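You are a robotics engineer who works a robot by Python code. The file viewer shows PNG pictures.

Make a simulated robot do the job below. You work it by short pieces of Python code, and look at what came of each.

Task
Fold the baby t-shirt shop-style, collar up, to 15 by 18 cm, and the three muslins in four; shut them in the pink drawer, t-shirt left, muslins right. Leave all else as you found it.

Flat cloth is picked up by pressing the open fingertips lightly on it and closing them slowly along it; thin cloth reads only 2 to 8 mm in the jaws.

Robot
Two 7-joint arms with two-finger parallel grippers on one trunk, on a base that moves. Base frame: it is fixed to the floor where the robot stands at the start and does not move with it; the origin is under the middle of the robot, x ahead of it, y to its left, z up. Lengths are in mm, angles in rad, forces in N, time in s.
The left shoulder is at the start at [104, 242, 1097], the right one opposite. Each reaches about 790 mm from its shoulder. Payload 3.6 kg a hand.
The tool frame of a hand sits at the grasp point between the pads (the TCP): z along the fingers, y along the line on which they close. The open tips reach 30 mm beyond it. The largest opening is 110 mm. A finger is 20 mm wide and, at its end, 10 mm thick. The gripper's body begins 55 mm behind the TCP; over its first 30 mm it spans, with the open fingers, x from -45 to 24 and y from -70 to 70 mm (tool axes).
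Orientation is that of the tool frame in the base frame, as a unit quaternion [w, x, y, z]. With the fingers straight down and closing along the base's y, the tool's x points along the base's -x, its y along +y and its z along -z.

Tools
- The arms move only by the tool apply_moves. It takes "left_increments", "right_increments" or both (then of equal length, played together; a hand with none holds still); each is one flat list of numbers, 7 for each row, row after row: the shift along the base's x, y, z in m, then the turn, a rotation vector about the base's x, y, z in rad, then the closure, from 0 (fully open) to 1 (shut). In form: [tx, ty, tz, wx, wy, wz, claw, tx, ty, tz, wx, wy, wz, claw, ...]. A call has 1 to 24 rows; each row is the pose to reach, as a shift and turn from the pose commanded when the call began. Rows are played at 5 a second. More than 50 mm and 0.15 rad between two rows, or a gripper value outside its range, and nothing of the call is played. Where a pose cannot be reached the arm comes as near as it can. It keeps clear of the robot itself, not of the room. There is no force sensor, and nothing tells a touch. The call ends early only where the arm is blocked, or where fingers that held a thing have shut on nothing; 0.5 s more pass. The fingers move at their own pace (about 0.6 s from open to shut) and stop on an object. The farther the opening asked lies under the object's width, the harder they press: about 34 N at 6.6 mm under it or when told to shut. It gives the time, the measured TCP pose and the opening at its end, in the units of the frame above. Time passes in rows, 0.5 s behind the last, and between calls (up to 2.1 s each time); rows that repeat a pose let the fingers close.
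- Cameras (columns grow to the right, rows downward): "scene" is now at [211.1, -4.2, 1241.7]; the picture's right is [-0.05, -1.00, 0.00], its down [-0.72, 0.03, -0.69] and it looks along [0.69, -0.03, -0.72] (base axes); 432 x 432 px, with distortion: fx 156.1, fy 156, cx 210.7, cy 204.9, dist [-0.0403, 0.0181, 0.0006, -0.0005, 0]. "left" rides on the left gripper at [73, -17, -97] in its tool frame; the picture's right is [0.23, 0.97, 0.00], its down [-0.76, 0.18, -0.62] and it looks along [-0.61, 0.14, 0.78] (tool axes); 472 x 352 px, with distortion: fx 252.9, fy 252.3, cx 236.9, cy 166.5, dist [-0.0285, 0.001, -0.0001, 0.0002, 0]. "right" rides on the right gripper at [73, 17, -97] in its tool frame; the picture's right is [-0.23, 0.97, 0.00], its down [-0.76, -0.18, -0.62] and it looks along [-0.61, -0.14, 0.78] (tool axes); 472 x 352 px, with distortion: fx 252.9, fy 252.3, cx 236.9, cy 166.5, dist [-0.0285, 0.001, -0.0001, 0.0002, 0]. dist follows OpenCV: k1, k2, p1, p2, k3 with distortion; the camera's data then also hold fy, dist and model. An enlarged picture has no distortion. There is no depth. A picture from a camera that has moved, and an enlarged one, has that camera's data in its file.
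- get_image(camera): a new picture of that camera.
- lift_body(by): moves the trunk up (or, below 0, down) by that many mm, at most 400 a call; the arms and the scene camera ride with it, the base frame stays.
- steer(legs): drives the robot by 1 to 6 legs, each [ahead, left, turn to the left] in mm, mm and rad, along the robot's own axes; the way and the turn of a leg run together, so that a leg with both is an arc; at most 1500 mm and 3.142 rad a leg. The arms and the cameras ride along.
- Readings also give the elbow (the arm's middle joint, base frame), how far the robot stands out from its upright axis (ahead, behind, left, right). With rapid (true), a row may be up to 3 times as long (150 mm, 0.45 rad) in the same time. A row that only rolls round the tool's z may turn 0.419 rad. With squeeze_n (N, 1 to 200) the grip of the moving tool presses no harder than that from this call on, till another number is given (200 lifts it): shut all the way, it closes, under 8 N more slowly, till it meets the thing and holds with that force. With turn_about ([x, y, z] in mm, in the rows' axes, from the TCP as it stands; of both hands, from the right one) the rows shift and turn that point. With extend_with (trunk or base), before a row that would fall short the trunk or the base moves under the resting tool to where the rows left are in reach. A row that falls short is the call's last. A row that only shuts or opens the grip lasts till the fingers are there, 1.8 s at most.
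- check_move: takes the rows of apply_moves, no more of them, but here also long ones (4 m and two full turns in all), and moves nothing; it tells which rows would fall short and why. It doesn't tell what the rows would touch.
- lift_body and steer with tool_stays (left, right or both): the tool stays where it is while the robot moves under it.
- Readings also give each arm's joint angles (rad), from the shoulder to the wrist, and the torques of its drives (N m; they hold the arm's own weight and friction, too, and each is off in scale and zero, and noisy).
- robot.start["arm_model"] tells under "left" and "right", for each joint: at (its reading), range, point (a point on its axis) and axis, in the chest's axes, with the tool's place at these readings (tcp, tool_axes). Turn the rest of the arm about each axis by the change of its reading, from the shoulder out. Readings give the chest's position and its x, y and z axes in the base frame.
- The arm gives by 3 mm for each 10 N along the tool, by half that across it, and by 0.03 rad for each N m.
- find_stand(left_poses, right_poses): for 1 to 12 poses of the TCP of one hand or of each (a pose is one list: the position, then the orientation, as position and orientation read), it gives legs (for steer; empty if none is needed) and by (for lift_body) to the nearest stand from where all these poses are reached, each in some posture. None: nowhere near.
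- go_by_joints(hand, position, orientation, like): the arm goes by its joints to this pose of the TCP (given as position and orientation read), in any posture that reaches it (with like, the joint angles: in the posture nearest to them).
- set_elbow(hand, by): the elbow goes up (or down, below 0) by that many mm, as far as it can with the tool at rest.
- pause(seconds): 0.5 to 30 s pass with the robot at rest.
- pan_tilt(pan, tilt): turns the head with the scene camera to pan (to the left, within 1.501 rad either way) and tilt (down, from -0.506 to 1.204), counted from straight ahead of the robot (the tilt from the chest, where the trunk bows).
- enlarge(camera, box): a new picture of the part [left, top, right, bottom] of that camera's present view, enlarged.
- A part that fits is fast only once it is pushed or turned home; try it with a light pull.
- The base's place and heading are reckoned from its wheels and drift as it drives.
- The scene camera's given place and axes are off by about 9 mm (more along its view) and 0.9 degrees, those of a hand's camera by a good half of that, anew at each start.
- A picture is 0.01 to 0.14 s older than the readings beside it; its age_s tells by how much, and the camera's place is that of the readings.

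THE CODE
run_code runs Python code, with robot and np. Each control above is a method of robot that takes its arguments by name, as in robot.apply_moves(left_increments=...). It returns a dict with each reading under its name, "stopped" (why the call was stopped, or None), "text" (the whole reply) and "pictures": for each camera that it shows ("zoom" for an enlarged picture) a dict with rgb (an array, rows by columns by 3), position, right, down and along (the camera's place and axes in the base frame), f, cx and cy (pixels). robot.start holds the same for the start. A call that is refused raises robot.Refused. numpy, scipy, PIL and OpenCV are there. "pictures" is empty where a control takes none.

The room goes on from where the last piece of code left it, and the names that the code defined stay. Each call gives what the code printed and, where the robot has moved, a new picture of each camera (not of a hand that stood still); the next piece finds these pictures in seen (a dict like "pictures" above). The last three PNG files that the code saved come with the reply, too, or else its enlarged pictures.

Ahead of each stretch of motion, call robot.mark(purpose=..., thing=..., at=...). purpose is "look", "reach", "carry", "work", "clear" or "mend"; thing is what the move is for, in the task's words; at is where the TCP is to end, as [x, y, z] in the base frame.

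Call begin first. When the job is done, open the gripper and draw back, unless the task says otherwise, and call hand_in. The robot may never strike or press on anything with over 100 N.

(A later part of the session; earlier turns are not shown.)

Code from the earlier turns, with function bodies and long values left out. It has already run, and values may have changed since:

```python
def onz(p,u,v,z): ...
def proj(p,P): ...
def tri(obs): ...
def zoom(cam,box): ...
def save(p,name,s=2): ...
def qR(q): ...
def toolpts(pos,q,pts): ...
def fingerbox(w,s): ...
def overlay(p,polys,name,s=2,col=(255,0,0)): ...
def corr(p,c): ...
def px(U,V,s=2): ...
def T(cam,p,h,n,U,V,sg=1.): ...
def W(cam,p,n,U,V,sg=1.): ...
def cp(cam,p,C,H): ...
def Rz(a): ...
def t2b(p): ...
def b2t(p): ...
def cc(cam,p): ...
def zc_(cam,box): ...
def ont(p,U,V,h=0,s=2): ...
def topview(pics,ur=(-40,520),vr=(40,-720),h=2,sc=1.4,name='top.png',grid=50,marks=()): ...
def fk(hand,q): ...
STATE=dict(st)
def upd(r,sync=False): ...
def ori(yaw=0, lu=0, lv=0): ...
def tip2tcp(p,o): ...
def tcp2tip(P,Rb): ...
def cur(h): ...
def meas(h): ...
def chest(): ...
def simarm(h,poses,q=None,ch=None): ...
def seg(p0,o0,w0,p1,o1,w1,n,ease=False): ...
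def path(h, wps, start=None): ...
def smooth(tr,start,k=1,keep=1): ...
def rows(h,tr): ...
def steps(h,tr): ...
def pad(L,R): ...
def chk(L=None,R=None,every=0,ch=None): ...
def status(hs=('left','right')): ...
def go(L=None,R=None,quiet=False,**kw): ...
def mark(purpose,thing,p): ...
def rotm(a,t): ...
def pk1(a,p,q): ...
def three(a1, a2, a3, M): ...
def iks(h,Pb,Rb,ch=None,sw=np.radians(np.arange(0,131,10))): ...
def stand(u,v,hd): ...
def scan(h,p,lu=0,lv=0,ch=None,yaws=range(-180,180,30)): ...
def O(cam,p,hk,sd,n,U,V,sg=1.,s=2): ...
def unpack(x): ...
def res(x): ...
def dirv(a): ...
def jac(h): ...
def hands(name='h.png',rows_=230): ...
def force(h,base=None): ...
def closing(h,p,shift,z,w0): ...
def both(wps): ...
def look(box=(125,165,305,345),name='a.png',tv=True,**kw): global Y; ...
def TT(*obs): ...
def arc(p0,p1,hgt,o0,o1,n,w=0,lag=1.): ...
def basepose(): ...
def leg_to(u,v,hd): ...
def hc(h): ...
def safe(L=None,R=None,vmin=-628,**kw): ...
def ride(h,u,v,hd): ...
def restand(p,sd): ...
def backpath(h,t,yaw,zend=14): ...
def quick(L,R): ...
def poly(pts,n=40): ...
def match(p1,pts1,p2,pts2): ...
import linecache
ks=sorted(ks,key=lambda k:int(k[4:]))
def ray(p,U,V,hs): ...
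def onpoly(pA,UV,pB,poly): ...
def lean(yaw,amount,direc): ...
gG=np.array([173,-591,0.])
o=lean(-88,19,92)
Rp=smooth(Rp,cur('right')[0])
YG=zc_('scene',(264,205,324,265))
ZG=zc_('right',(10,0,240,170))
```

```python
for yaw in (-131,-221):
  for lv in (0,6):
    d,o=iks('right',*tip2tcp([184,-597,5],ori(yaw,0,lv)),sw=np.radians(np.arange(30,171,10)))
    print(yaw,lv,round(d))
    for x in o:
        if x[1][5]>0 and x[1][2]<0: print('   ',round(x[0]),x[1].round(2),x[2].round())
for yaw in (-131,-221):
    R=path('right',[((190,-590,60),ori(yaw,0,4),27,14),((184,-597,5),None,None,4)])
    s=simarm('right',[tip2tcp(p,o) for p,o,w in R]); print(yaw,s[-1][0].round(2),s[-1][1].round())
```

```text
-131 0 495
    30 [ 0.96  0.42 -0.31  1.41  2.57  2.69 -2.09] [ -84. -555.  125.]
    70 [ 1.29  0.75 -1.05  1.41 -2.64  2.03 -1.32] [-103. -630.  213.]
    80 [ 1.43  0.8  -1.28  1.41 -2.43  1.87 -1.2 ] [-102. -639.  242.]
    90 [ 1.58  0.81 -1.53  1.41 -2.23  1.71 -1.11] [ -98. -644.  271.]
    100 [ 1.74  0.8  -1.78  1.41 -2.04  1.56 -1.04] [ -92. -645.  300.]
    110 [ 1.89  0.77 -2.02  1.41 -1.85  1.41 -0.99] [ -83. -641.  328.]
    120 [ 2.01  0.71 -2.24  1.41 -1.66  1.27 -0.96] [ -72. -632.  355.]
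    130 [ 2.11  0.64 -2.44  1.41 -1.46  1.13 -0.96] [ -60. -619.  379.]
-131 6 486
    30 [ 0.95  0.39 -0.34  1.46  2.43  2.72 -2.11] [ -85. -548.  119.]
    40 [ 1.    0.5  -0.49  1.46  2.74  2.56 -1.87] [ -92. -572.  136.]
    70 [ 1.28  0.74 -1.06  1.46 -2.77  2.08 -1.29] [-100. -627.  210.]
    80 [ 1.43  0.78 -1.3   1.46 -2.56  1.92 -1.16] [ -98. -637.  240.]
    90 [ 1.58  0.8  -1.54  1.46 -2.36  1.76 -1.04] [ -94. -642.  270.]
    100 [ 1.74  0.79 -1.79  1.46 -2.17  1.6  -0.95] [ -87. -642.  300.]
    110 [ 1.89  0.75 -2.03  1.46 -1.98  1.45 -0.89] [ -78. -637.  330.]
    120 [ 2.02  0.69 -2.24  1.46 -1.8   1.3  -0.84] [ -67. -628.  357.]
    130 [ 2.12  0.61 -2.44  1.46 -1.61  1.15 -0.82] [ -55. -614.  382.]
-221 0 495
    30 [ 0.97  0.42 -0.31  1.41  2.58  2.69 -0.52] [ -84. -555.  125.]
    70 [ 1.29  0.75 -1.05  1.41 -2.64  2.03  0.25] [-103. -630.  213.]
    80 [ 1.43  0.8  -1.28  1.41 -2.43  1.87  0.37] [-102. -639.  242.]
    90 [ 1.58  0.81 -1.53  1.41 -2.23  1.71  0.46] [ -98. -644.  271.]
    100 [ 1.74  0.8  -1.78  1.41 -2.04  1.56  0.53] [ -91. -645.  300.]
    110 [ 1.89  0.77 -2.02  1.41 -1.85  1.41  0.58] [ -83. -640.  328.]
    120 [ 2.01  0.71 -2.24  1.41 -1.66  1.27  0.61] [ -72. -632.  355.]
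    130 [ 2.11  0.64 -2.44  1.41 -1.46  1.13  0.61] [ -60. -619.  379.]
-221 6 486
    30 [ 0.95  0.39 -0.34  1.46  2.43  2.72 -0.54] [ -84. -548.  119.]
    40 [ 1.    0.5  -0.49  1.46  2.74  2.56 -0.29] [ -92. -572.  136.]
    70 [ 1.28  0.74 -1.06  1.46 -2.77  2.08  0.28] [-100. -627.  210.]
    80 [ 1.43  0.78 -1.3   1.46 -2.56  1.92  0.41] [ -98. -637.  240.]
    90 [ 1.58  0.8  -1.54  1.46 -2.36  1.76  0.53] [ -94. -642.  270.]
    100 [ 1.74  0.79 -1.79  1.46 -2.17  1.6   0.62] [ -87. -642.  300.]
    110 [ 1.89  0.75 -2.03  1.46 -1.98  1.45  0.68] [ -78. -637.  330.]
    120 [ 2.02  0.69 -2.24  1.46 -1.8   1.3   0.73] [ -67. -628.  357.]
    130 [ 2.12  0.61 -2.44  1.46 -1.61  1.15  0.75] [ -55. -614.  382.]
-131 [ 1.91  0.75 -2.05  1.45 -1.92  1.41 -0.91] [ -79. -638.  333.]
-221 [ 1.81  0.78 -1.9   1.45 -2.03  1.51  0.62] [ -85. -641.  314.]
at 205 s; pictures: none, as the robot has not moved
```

```python
G2=np.array([198,-596,0.]); gG=G2+16*dirv(139)+12*dirv(-131); print(gG)
mark('mend','grey muslin',gG+[0,0,5])
Rp=path('right',[(gG+[12,12,52],ori(-131,3,11),27,6,'e')])
print(quick(None,Rp)); safe(None,Rp)
q=STATE['right_joint angles']; print(q)
d,o=iks('right',*tip2tcp(*cur('right')),sw=np.radians(np.arange(110,141,5)))
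for x in o:
    if x[1][5]>0 and x[1][2]<0:
        R=path('right',[(gG+[0,0,18],ori(-131,0,1),27,3),(gG+[0,0,4],None,None,2)])
        s=simarm('right',[tip2tcp(p,o_) for p,o_,w in R],q=x[1]); print(round(x[0]),x[1].round(2),x[2].round(),'->',s[-1][0].round(2),s[-1][1].round())
save(zc_('right',(100,20,370,210)),'zg.png')
```

```text
[ 178.052 -594.56     0.   ]
('every row is in reach', (np.float64(-620.0), array([ 2.03,  0.66, -2.11,  1.48, -1.98,  1.58, -0.87])))
t 206.8
right tip [ 190.3 -581.1   52.4] d [0.2 1.5 0.4] rot 0.006 w 27.4 elb [ -59. -620.  367.] q [ 2.04  0.66 -2.1   1.49 -1.98  1.58 -0.86] tq [17.2 -0.4  3.7 -2.1 -0.2  0.1  0.1]
[2.035, 0.66, -2.105, 1.494, -1.979, 1.585, -0.859]
110 [ 1.98  0.68 -2.02  1.49 -2.05  1.64 -0.9 ] [ -62. -624.  355.] -> [ 1.84  0.8  -1.94  1.45 -1.95  1.46 -0.97] [ -90. -645.  319.]
115 [ 2.05  0.65 -2.13  1.49 -1.95  1.56 -0.87] [ -58. -619.  369.] -> [ 1.91  0.78 -2.05  1.45 -1.86  1.39 -0.94] [ -85. -642.  333.]
120 [ 2.1   0.62 -2.23  1.49 -1.86  1.49 -0.84] [ -54. -613.  383.] -> [ 1.97  0.75 -2.16  1.45 -1.77  1.32 -0.93] [ -80. -638.  346.]
125 [ 2.16  0.58 -2.33  1.49 -1.77  1.41 -0.83] [ -50. -605.  396.] -> [ 2.03  0.72 -2.26  1.45 -1.68  1.25 -0.92] [ -75. -633.  358.]
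130 [ 2.2   0.54 -2.42  1.49 -1.67  1.34 -0.82] [ -45. -597.  409.] -> [ 2.08  0.68 -2.36  1.45 -1.59  1.19 -0.91] [ -69. -627.  370.]
135 [ 2.24  0.5  -2.5   1.49 -1.57  1.26 -0.81] [ -40. -587.  420.] -> [ 2.12  0.65 -2.44  1.45 -1.5   1.12 -0.91] [ -63. -620.  381.]
at 207 s; pictures: scene, right, zg.png
```

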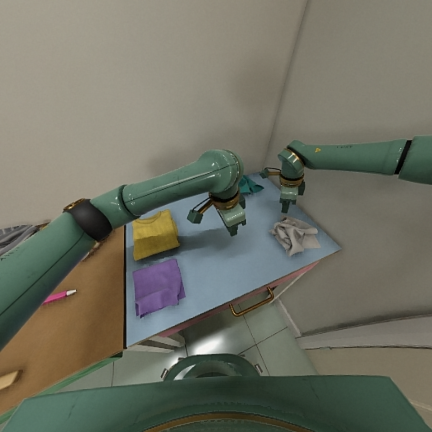

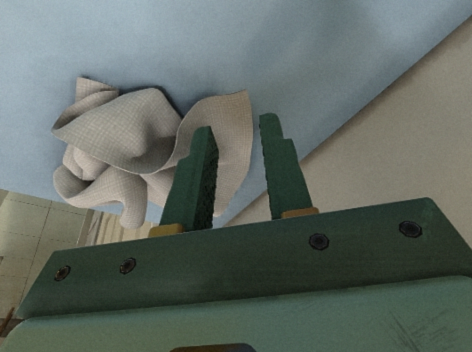

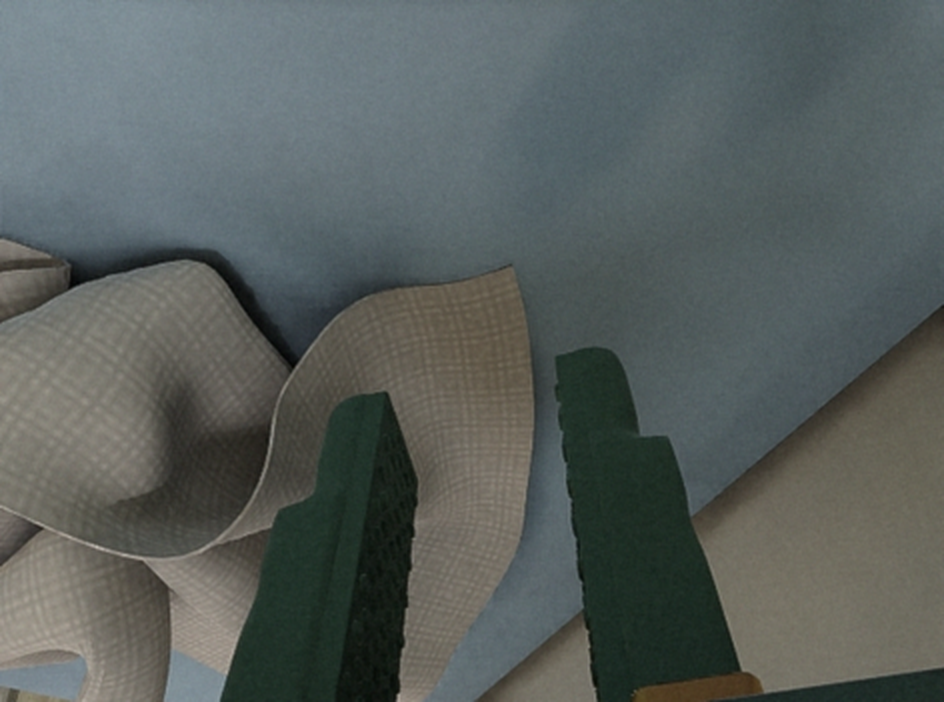

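```python
Z_=zc_('right',(100,20,370,210)); print(ont(Z_,513,267,1),ont(Z_,395,290,1),ont(Z_,533,400,1))
r=robot.set_elbow(hand='right',by=48); upd(r); print(r['text'][:300]); status(['right'])
def closing(h,p,shift,z,w0,o=None):
    p=np.array(p,float); p[2]=z; out=[]; o=o or cur(h)[1]
    shift=np.array(shift,float)
    if np.linalg.norm(shift)<1.5: shift=shift+np.array([0,0,-0.0])+1.5*(o.apply([0,1,0]))*[1,1,0]
    ws=list(np.arange(w0-4,11,-4.5))+[0,0]
    for w in ws: out.append((p+shift*(w0-w)/w0,o,float(w)))
    return out
o=ori(-131,0,2)
Rp=path('right',[(gG+[0,0,18],o,27,3),(gG+[0,0,3.3],None,None,2)])
print(quick(None,Rp))
safe(None,Rp+closing('right',gG,-3*dirv(139),3.3,27,o)); save(zc_('right',(130,30,370,210)),'zg.png')
```

```text
[ 198.2 -594.2    1. ] [ 180.4 -575.7    1. ] [ 172.  -620.7    1. ]
t: 207.7
left_position: [716.4, -24.1, 902.8]
left_orientation: [0.08, 0.594, 0.798, -0.062]
left_width: 27.8
left_joint angles: [1.487, 0.099, -1.241, 1.705, 1.941, -2.096, 0.969]
left_joint torques: [15.17, -1.44, 6.87, 1.72, 0.01, 0.05, -0.01]
left_elbow: [670.0, 287.1, 1005.9]
right_position: [8
right tip [ 190.7 -581.5   52.3] d [0.6 1.  0.3] rot 0.010 w 27.4 elb [ -43. -593.  414.] q [ 2.22  0.52 -2.45  1.48 -1.64  1.32 -0.8 ] tq [17.7 -0.7  2.7 -3.8 -0.2 -0.   0.1]
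('every row is in reach', (np.float64(-624.0), array([ 2.1 ,  0.66, -2.4 ,  1.46, -1.58,  1.16, -0.89])))
t 215.3
right tip [ 180.8 -595.4    4.8] d [0.5 1.1 1.5] rot 0.006 w 0.0 elb [ -75. -633.  355.] q [ 2.01  0.72 -2.22  1.45 -1.73  1.28 -0.91] tq [15.8 -0.   3.2 -1.7 -0.3 -0.1  0.2]
at 215 s; pictures: scene, right, zg.png
```

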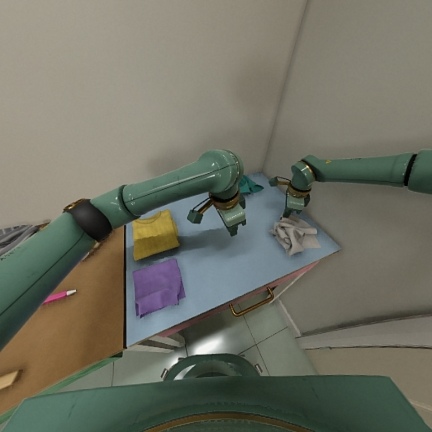

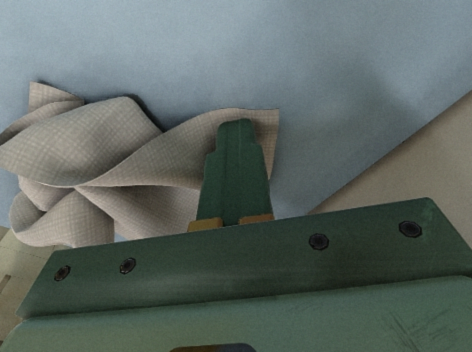

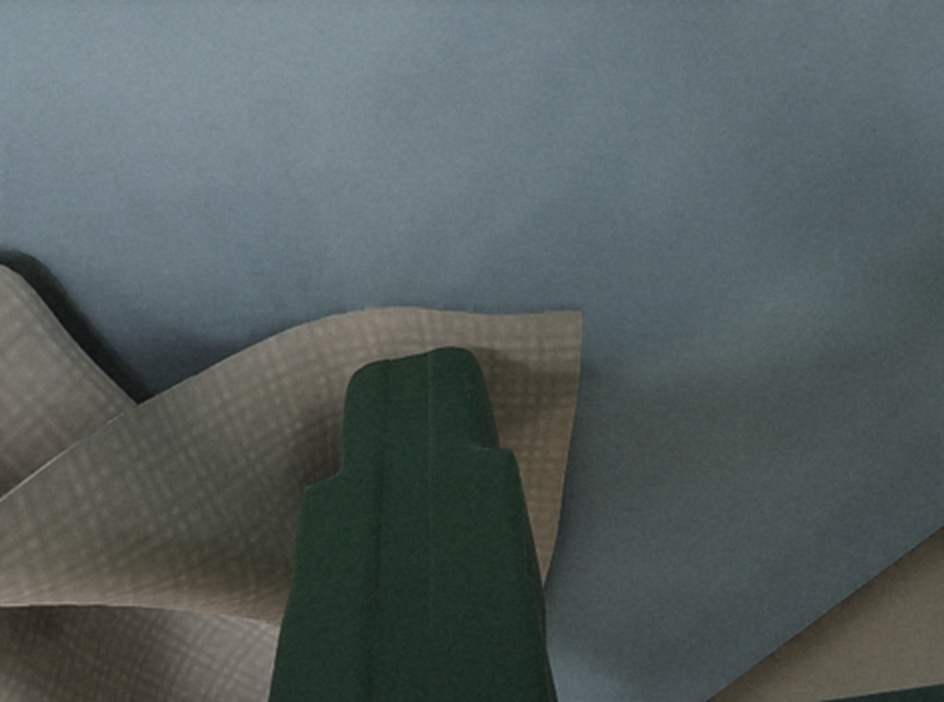

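```python
Z_=zc_('scene',(330,110,431,230)); save(Z_,'a.png')
E=np.array(STATE['right_elbow']); S_=cc('scene',robot.get_image(camera='scene')['pictures']['scene'])
print(b2t(E), proj(S_,E[None]))
Z2=zc_('right',(130,30,370,210)); print(ont(Z2,582,311,1),ont(Z2,400,307,1),ont(Z2,552,560,1))
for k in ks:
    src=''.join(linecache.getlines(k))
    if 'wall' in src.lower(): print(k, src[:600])
```

```text
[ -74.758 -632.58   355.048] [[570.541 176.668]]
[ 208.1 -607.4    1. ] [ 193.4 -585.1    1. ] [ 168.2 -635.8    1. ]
at 215 s; pictures: a.png
```

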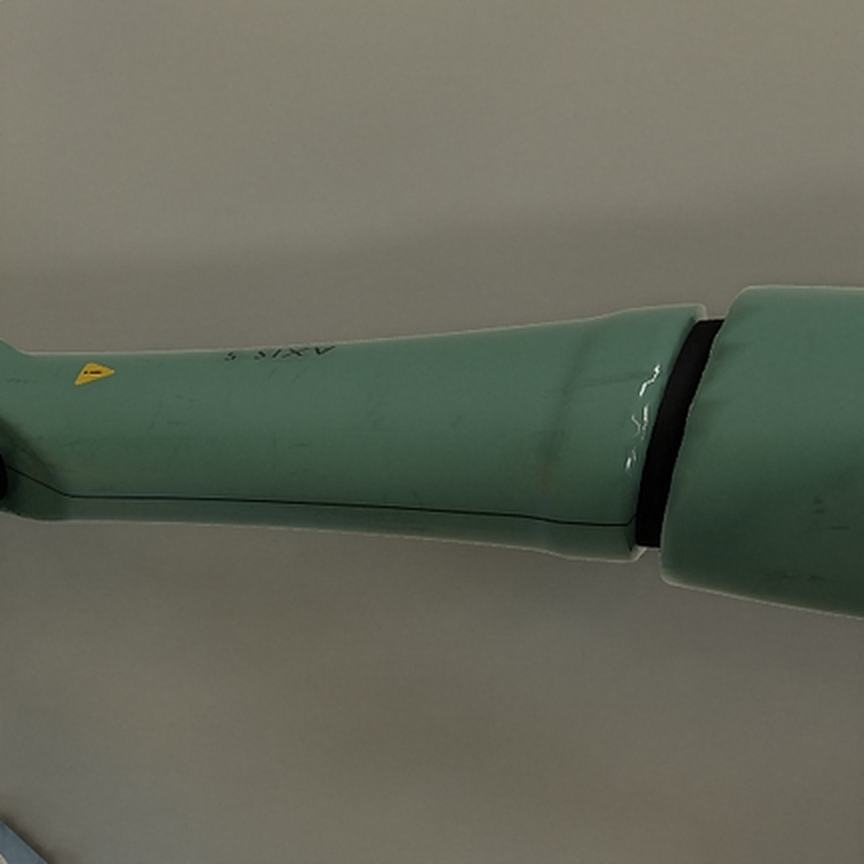

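```python
G2=np.array([208,-607.4,0.]); gG=G2+15*dirv(128)+12*dirv(-142); print(gG)
o=ori(-140,0.5,0)
safe(None,path('right',[((183,-596,13),None,0,1),(gG+[0,0,14],o,28,2)]),vmin=-636)
r=robot.set_elbow(hand='right',by=30); upd(r); status(['right'])
Rp=path('right',[(gG+[0,0,0.5],None,None,2)])+closing('right',gG,-7*dirv(130),0.5,28,o)
safe(None,Rp); save(zc_('right',(130,30,370,210)),'zg.png')
```

```text
[ 189.309 -602.968    0.   ]
t 216.4
right tip [ 190.3 -602.1   14.3] d [1.  0.8 0.3] rot 0.008 w 27.8 elb [ -71. -631.  354.] q [ 2.    0.71 -2.2   1.36 -1.67  1.33 -0.85] tq [17.1 -0.7  3.5 -1.8 -0.2 -0.   0.2]
right tip [ 189.7 -601.9   14.5] d [0.4 1.1 0.5] rot 0.010 w 27.8 elb [ -60. -619.  377.] q [ 2.1   0.64 -2.4   1.37 -1.48  1.2  -0.85] tq [16.7 -0.7  3.2 -3.2 -0.2  0.   0.1]
t 219.3
right tip [ 195.  -606.2    4.5] d [1.2 2.1 4. ] rot 0.006 w 1.9 elb [ -64. -626.  349.] q [ 1.98  0.68 -2.22  1.32 -1.63  1.3  -0.87] tq [14.3 -0.6  2.6 -2.7 -0.3 -0.1  0. ]
at 219 s; pictures: scene, right, zg.png
```

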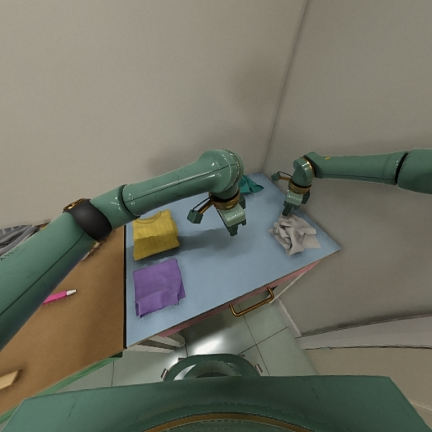

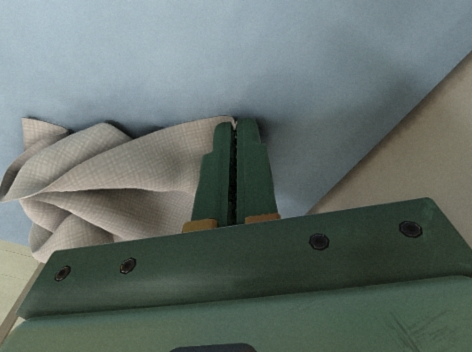

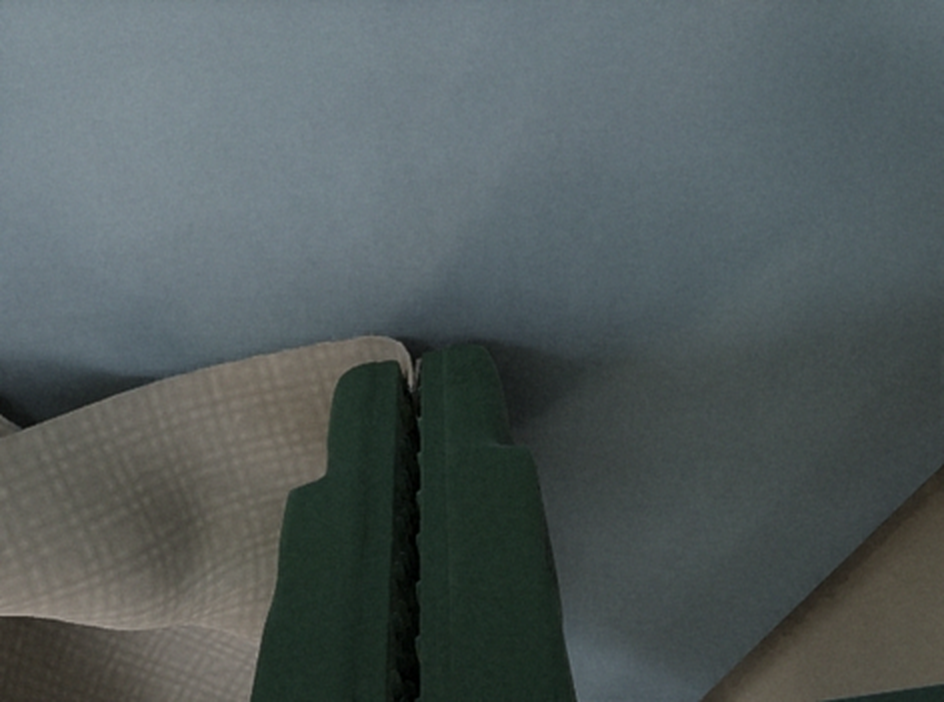

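```python
Rp=path('right',[((198,-602,28),ori(-140,0,4),0,2),((262,-560,145),ori(-132,0,15),0,8)]); Rp=smooth(Rp,cur('right')[0])
print(quick(None,Rp)); mark('work','grey muslin',(262,-560,145))
safe(None,Rp)
look(box=(235,165,335,275),tv=False); hands(rows_=240)
```

```text
('every row is in reach', (np.float64(-624.0), array([ 2.24,  0.37, -2.28,  1.21, -1.71,  1.59, -0.98])))
t 221.8
right tip [ 262.7 -559.5  145.8] d [0.7 0.5 0.8] rot 0.004 w 1.9 elb [ -15. -558.  425.] q [ 2.22  0.39 -2.22  1.22 -1.77  1.63 -0.98] tq [18.1  0.2  3.1 -3.9 -0.4 -0.1  0.2]
at 222 s; pictures: scene, right, a.png, h.png
```

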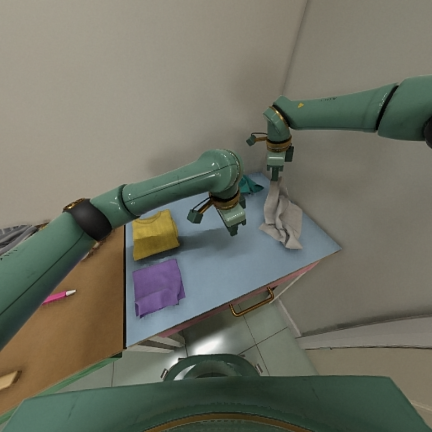

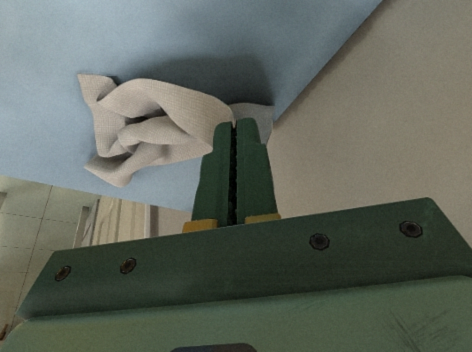

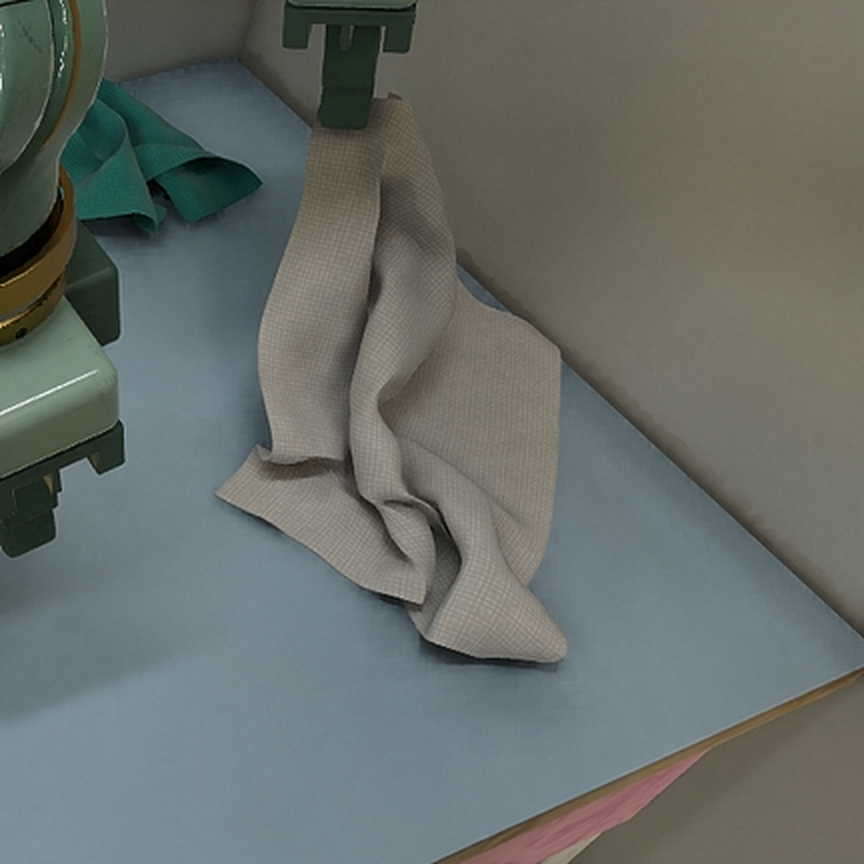

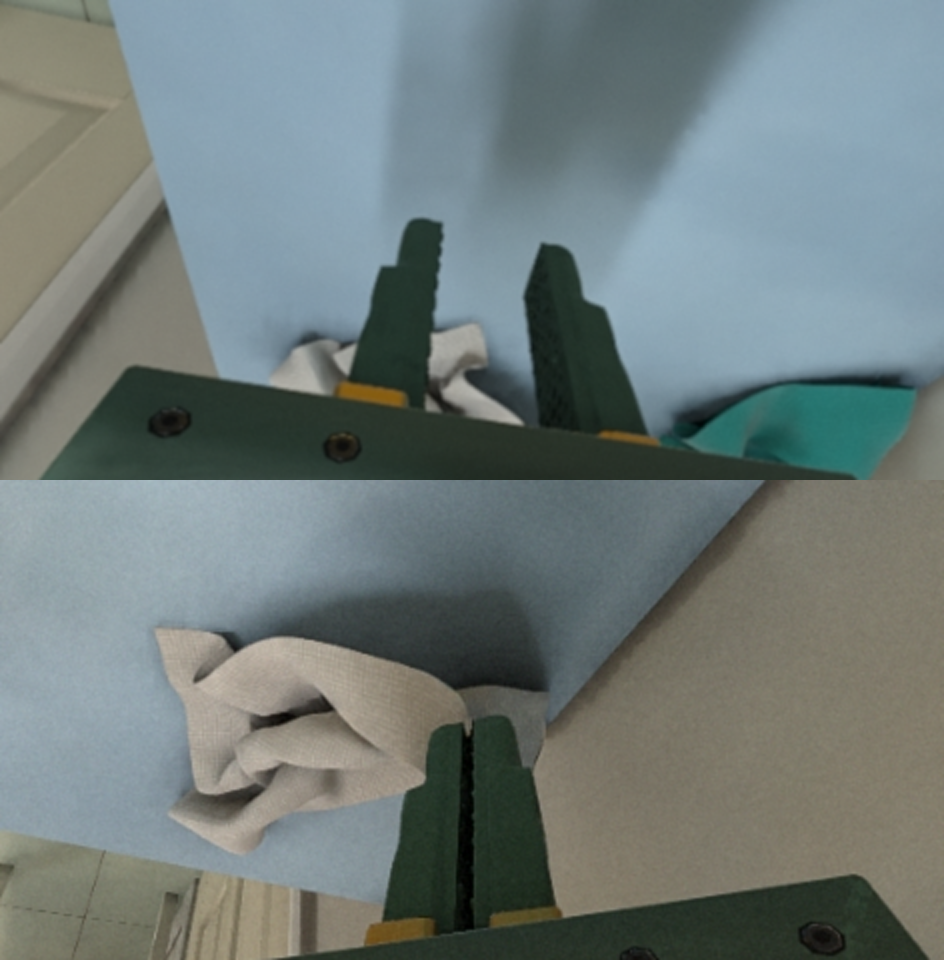

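```python
YG=zc_('scene',(252,205,302,255)); save(YG,'yg2.png')
ZG=zc_('right',(50,50,190,160)); save(ZG,'zg.png')
topview([ZG],ur=(90,250),vr=(-440,-600),sc=5,grid=10,h=1)
```

```text
at 222 s; pictures: yg2.png, zg.png, top.png
```

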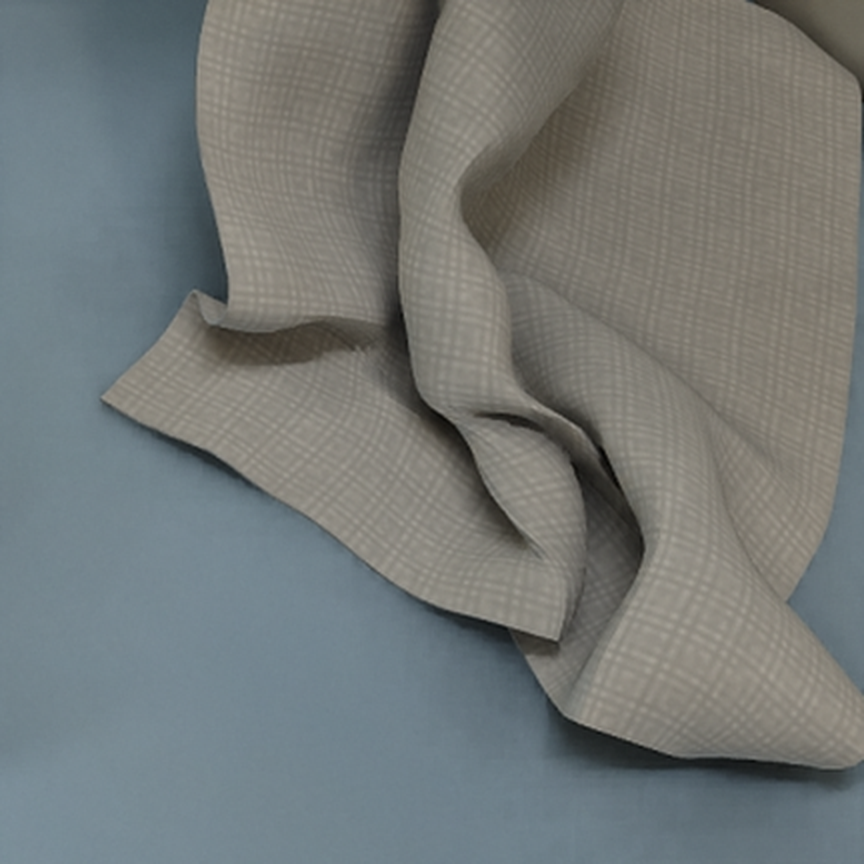

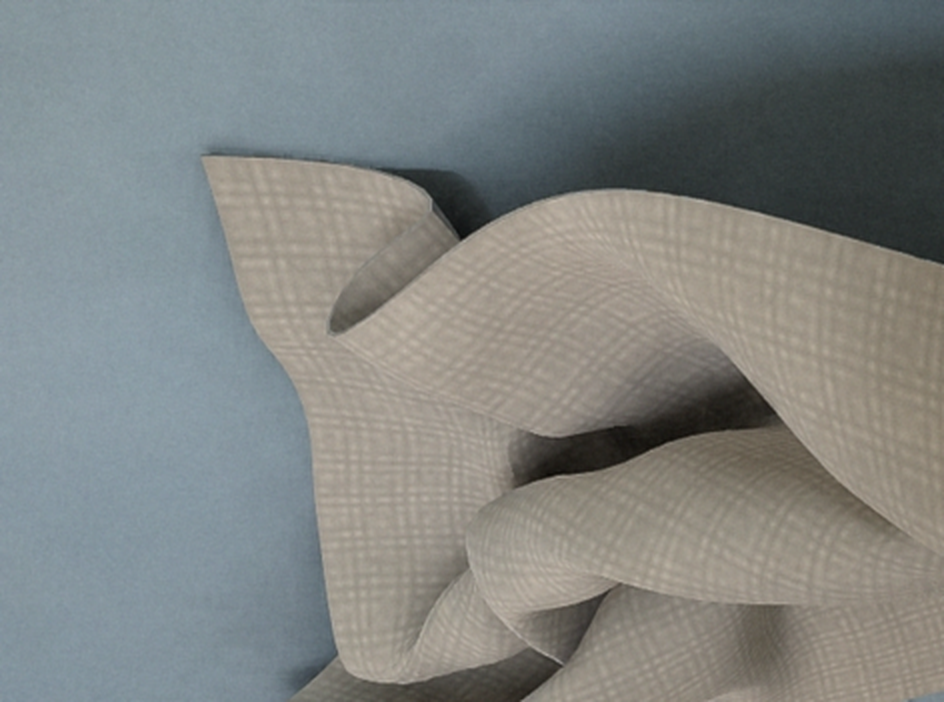

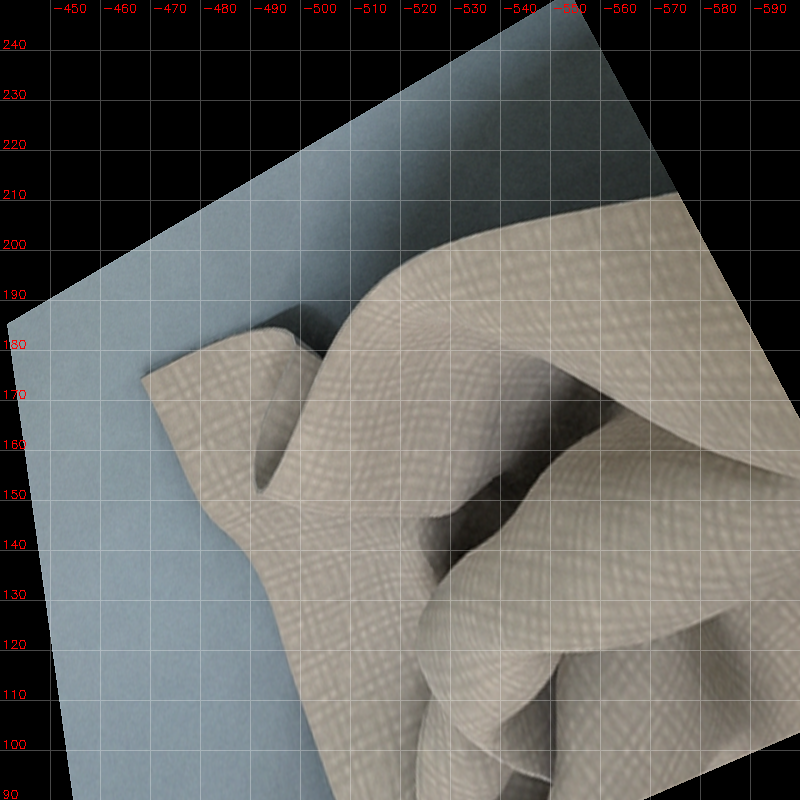

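```python
print('G1',TT((ZG,202,156),(YG,102,401)))
print('kink',TT((ZG,432,200),(YG,193,291)))
print('loop',TT((ZG,330,332),(YG,215,328)),TT((ZG,345,322),(YG,228,305)))
pl=hc('left'); print('G1 left cam',ont(pl,478,325,2))
for am in (10,12,14,16):
    d,o=iks('left',*tip2tcp([167,-485,3],lean(-65,am,115))); print(am,round(d),len(o))
print(b2t(ZG['position']))
```

```text
G1 (array([ 175.9, -466.9,    2. ]), [1.7, 1.7])
kink (array([ 189.7, -497. ,   11.3]), [1.4, 1.4])
loop (array([ 170.9, -488.2,   25.3]), [3.4, 3.4]) (array([ 174.1, -490.9,   27.8]), [1.7, 1.7])
G1 left cam [ 176.3 -467.3    2. ]
10 593 0
12 586 0
14 579 0
16 572 0
[ 328.914 -484.589  257.108]
at 222 s; pictures: none, as the robot has not moved
```

```python
def reach(h,p,o,ch=None,q=None):
    s=simarm(h,[tip2tcp(a,b) for a,b,w in path(h,[(p,o,None,12)])],ch=ch,q=q); return round(s[-1][3],1),s[-1][0].round(2),s[-1][1].round()
for p in [(167,-485),(167,-460),(167,-440),(167,-420),(200,-420),(120,-450),(120,-470)]:
    for am in (0,6,13):
        print(p,am,reach('left',[*p,3],lean(-65,am,115)))
print(basepose())
```

```text
(167, -485) 0 (np.float64(63.1), array([ 1.54, -0.38, -1.51,  0.74,  1.8 , -1.74,  0.94]), array([ 124., -142.,  270.]))
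(167, -485) 6 (np.float64(41.3), array([ 1.54, -0.38, -1.52,  0.78,  1.72, -1.65,  0.92]), array([ 124., -142.,  269.]))
(167, -485) 13 (np.float64(18.7), array([ 1.47, -0.38, -1.43,  0.84,  1.53, -1.59,  0.91]), array([ 121., -141.,  257.]))
(167, -460) 0 (np.float64(34.9), array([ 1.55, -0.38, -1.53,  0.76,  1.84, -1.76,  0.94]), array([ 124., -142.,  272.]))
(167, -460) 6 (np.float64(16.9), array([ 1.52, -0.38, -1.48,  0.8 ,  1.71, -1.7 ,  0.92]), array([ 123., -142.,  266.]))
(167, -460) 13 (np.float64(0.0), array([ 1.37, -0.35, -1.29,  0.95,  1.43, -1.74,  0.95]), array([ 114., -128.,  208.]))
(167, -440) 0 (np.float64(18.4), array([ 1.52, -0.38, -1.45,  0.77,  1.79, -1.84,  0.95]), array([ 123., -142.,  265.]))
(167, -440) 6 (np.float64(0.0), array([ 1.41, -0.36, -1.31,  0.88,  1.58, -1.86,  0.96]), array([ 115., -133.,  220.]))
(167, -440) 13 (np.float64(0.0), array([ 1.35, -0.26, -1.3 ,  1.1 ,  1.45, -1.79,  1.02]), array([ 129., -107.,  199.]))
(167, -420) 0 (np.float64(0.0), array([ 1.45, -0.37, -1.33,  0.83,  1.71, -1.95,  0.99]), array([ 116., -135.,  228.]))
(167, -420) 6 (np.float64(0.0), array([ 1.4 , -0.27, -1.32,  1.04,  1.61, -1.9 ,  1.04]), array([ 131., -111.,  211.]))
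(167, -420) 13 (np.float64(0.0), array([ 1.34, -0.19, -1.3 ,  1.22,  1.48, -1.84,  1.08]), array([140., -87., 191.]))
(200, -420) 0 (np.float64(2.0), array([ 1.59, -0.38, -1.57,  0.67,  1.92, -1.76,  0.8 ]), array([ 122., -141.,  260.]))
(200, -420) 6 (np.float64(0.0), array([ 1.42, -0.29, -1.28,  0.9 ,  1.58, -1.86,  0.91]), array([ 131., -116.,  218.]))
(200, -420) 13 (np.float64(0.0), array([ 1.35, -0.19, -1.26,  1.11,  1.46, -1.8 ,  0.95]), array([142., -89., 197.]))
(120, -450) 0 (np.float64(29.2), array([ 1.5 , -0.38, -1.5 ,  0.9 ,  1.81, -1.85,  1.11]), array([ 123., -142.,  266.]))
(120, -450) 6 (np.float64(0.5), array([ 1.54, -0.38, -1.57,  0.97,  1.77, -1.71,  1.09]), array([ 118., -140.,  246.]))
(120, -450) 13 (np.float64(0.0), array([ 1.34, -0.31, -1.35,  1.17,  1.46, -1.83,  1.16]), array([ 117., -117.,  196.]))
(120, -470) 0 (np.float64(54.7), array([ 1.5 , -0.38, -1.49,  0.86,  1.78, -1.82,  1.11]), array([ 123., -142.,  265.]))
(120, -470) 6 (np.float64(28.4), array([ 1.5 , -0.38, -1.51,  0.93,  1.71, -1.73,  1.09]), array([ 123., -142.,  266.]))
(120, -470) 13 (np.float64(0.1), array([ 1.38, -0.38, -1.39,  1.03,  1.47, -1.75,  1.09]), array([ 107., -136.,  211.]))
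(np.float64(-261.9971553731808), np.float64(-114.29928732913957), np.float64(-0.33343004724471553))
at 222 s; pictures: none, as the robot has not moved
```

```python
Rp=path('right',[((235,-515,215),ori(-132,0,12),0,4),((215,-420,232),ori(-132,0,6),0,4),((205,-325,232),ori(-132,0,0),0,5,'e')]); Rp=smooth(Rp,cur('right')[0])
Lp=path('left',[((165,-190,85),ori(-75,0,10),28,6,'e')])
print(quick(Lp,Rp)); mark('carry','grey muslin',(205,-325,232))
safe(Lp,Rp)
look(box=(170,130,310,290),tv=False); hands(rows_=240)
```

```text
('every row is in reach', (np.float64(-558.0), array([ 2.37,  0.27, -1.91,  1.53, -1.55,  1.72, -0.57])))
t 225.1
left tip [ 164.9 -190.    84.9] d [-0.1 -0.  -0.1] rot 0.006 w 27.8 elb [207. 125. 227.] q [ 1.42  0.53 -1.22  2.11  2.02 -2.09  1.21] tq [12.6  0.9  6.7  0.6 -0.2  0.1 -0.1]
right tip [ 205.6 -323.5  233.4] d [0.6 1.5 1.4] rot 0.006 w 1.9 elb [ -13. -513.  476.] q [ 2.36  0.27 -1.9   1.53 -1.56  1.73 -0.56] tq [15.1  1.6  3.8 -3.8  0.  -0.1  0.1]
at 225 s; pictures: scene, right, left, a.png, h.png
```

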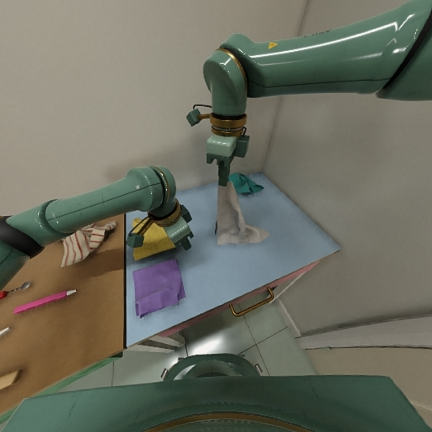

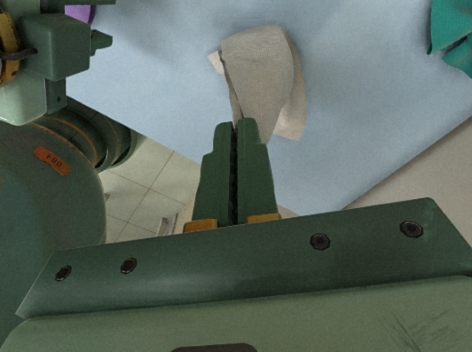

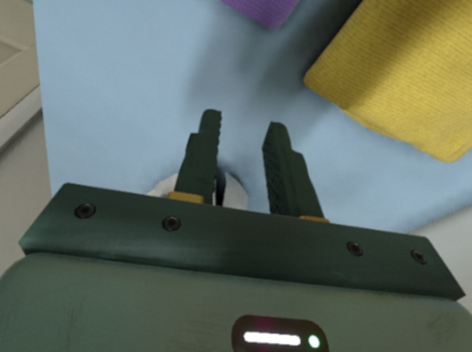

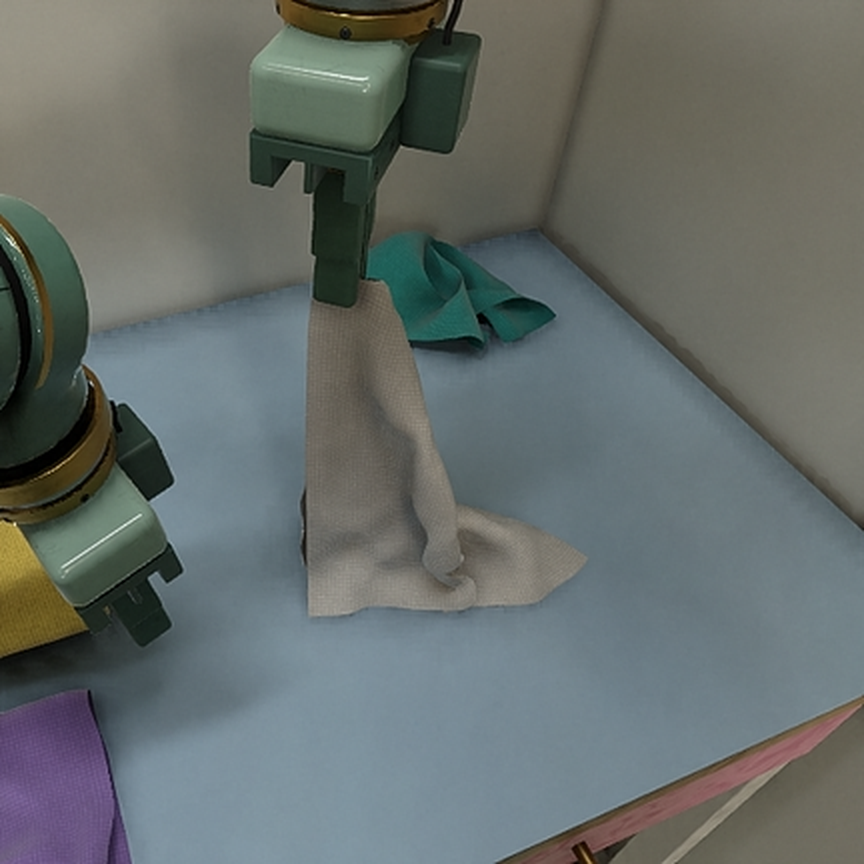

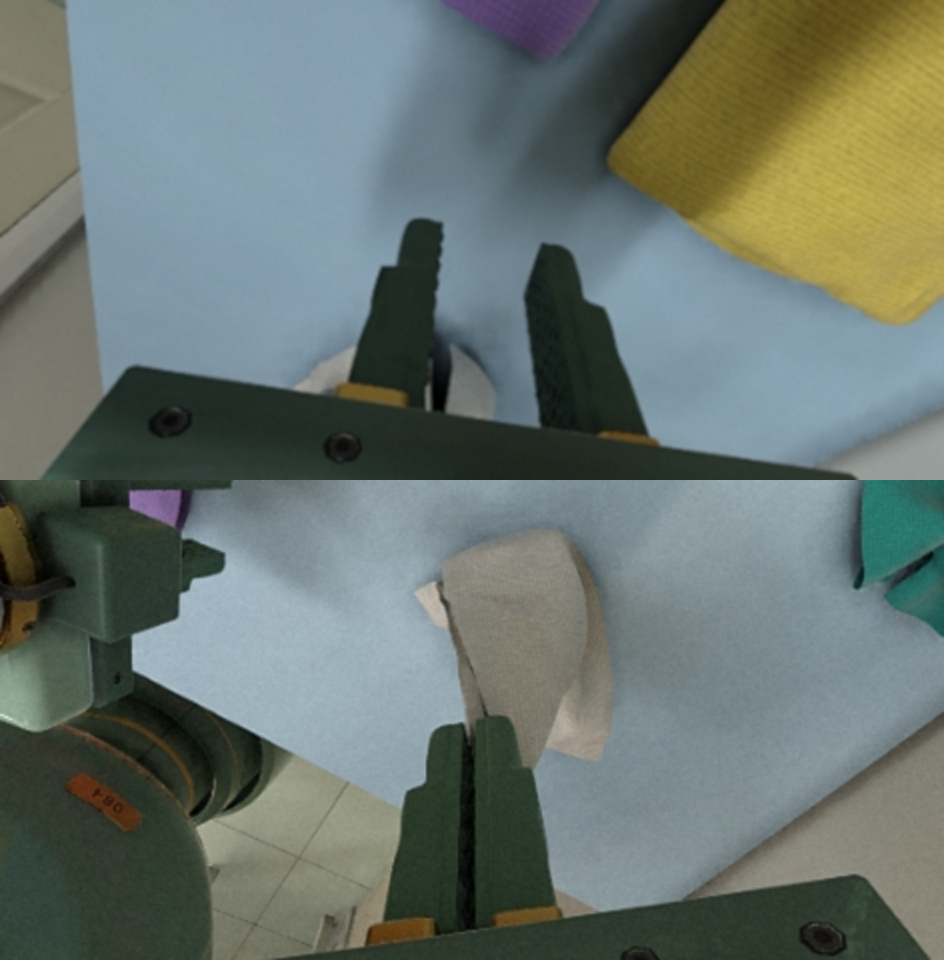

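```python
print(ont(Y,309,616,1),ont(hc('right'),415,592-480,1))
Rp=path('right',[((232,-352,205),None,0,2),((298,-428,138),ori(-134,0,2),0,6,'e')]); Rp=smooth(Rp,cur('right')[0])
Lp=path('left',[(None,None,None,3),((178,-278,55),ori(-50,0,4),28,6,'e')])
print(quick(Lp,Rp)); mark('reach','grey muslin',(185,-310,5))
safe(Lp,Rp)
look(box=(190,180,290,280),tv=False); hands(rows_=240)
ZL=zc_('left',(130,40,350,200)); topview([ZL],ur=(130,250),vr=(-260,-380),sc=7,grid=10,h=1)
```

```text
[ 169.2 -298.     1. ] [ 169.1 -301.1    1. ]
('every row is in reach', (np.float64(-518.0), array([ 2.11,  0.2 , -2.06,  1.05, -1.63,  1.66, -0.9 ])))
t 227.7
left tip [ 178.1 -277.4   54.4] d [ 0.1  0.6 -0.6] rot 0.009 w 27.8 elb [207.  24. 238.] q [ 1.52  0.22 -1.38  1.7   1.97 -2.03  1.57] tq [15.1 -0.8  6.8  1.1 -0.1  0.1 -0.1]
right tip [ 298.6 -426.9  138.8] d [0.6 1.1 0.8] rot 0.006 w 1.9 elb [  25. -506.  403.] q [ 2.11  0.2  -2.06  1.05 -1.63  1.66 -0.9 ] tq [19.8  1.3  3.1 -3.2 -0.1 -0.   0.2]
at 228 s; pictures: scene, right, left, a.png, h.png, top.png
```

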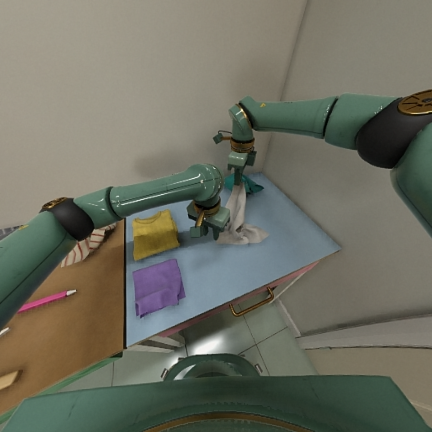

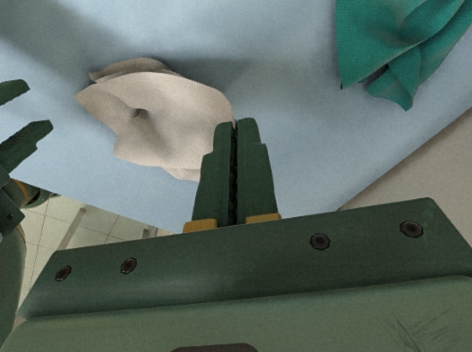

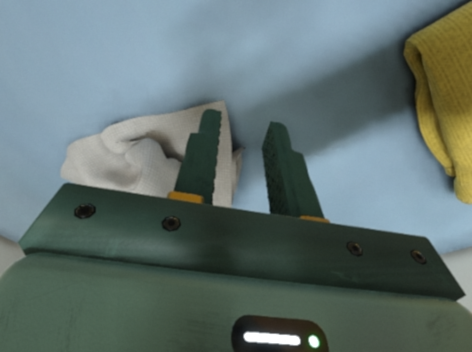

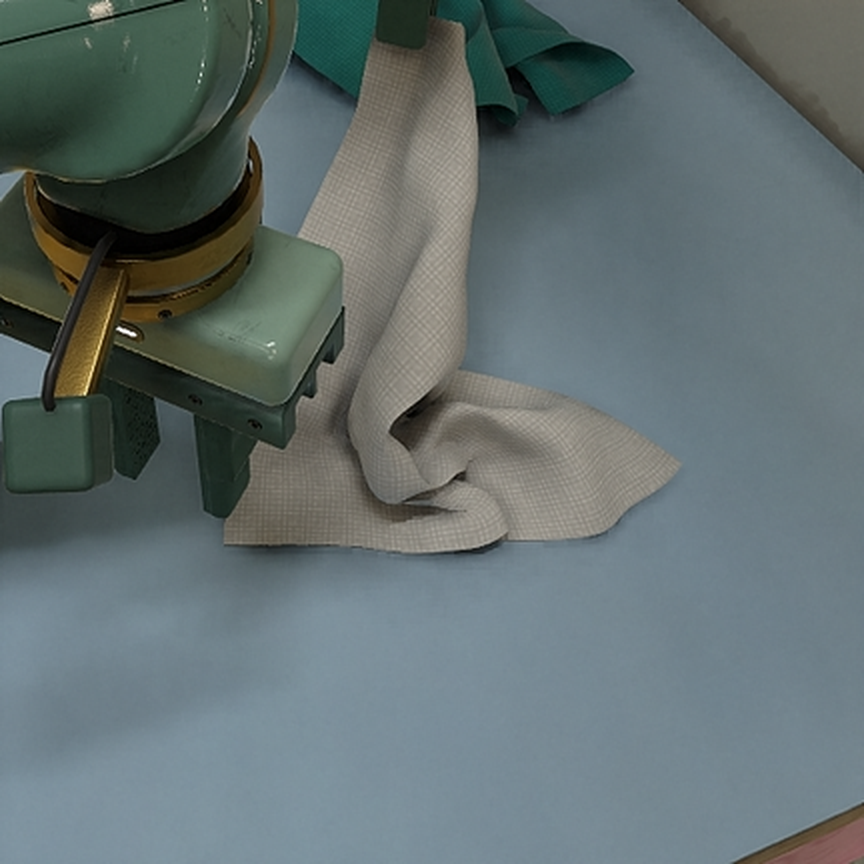

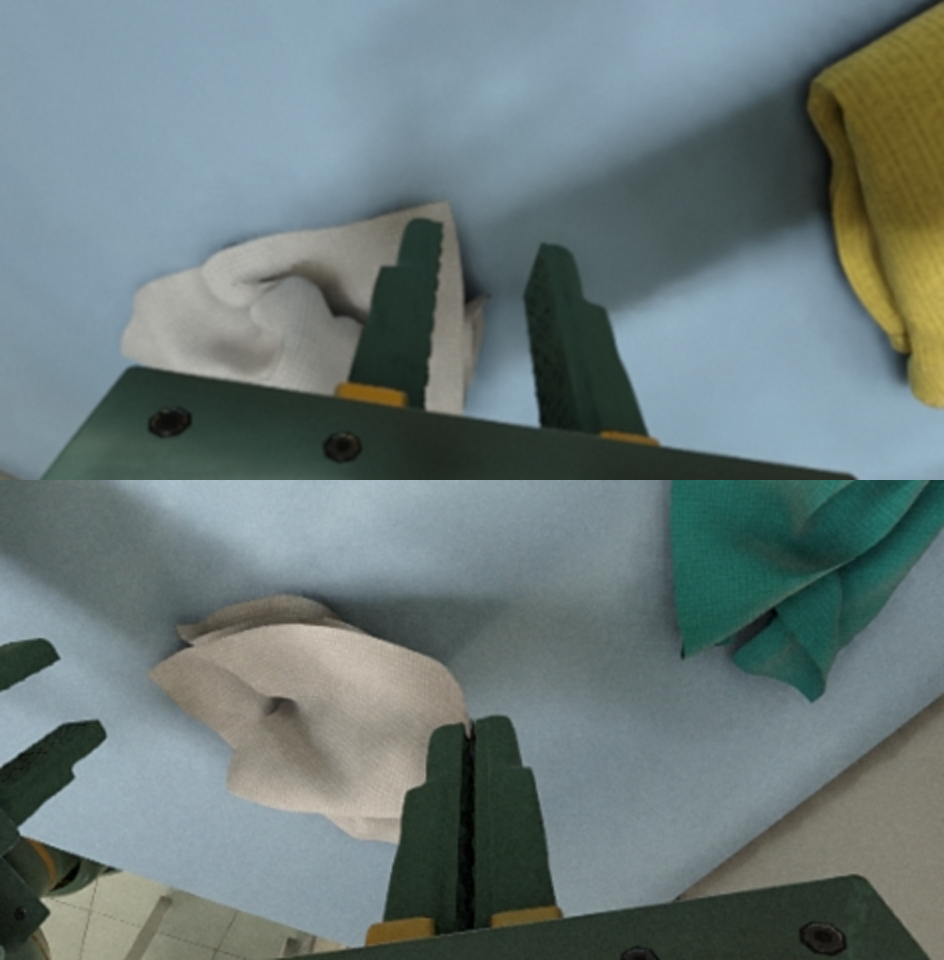

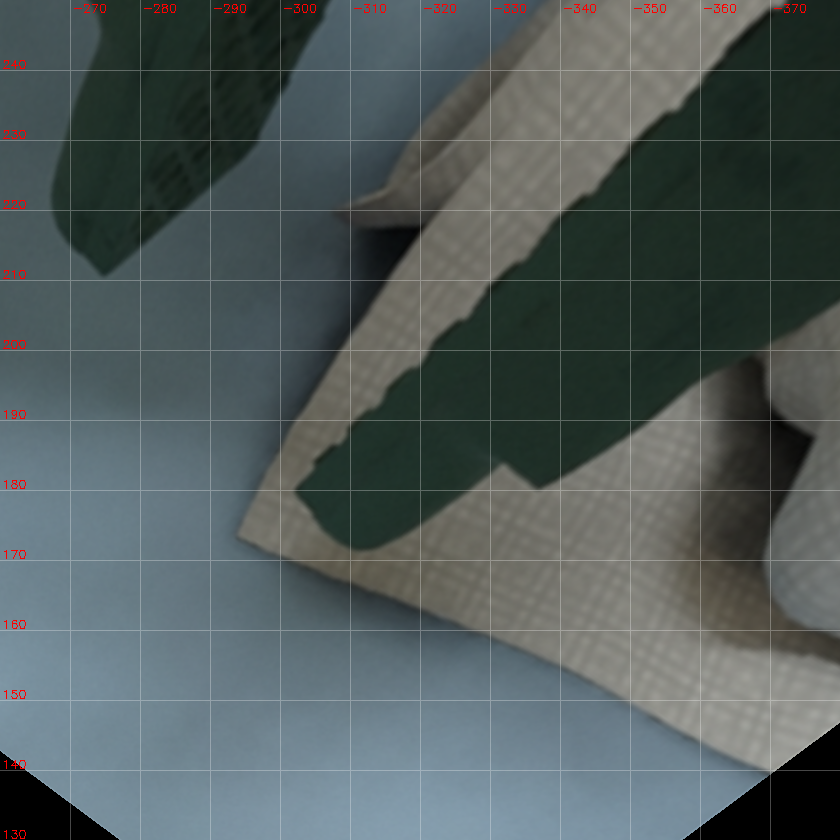

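```python
G1=np.array([172,-295,0.]); gL=G1+15*dirv(-112)+12*dirv(-24); o=ori(-24,0,0.5)
Lp=path('left',[(gL+[0,3,22],o,28,4),(gL+[0,0,8],None,None,1),(gL+[0,0,1],None,None,2)])+closing('left',gL,7*dirv(66),1,28,o)
mark('reach','grey muslin',gL+[0,0,4])
safe(Lp); save(zc_('left',(110,30,350,210)),'zg.png'); print(np.linalg.norm(meas('left')[0]-meas('right')[0]))
```

```text
t 230.3
left tip [ 179.7 -309.2    5.7] d [-0.5 -1.8  4.7] rot 0.013 w 0.0 elb [192. -15. 224.] q [ 1.48  0.09 -1.47  1.48  1.87 -1.94  1.92] tq [11.   0.8  3.2 -0.2 -0.2 -0.4 -0.1]
213.71904051262425
at 231 s; pictures: scene, left, zg.png
```

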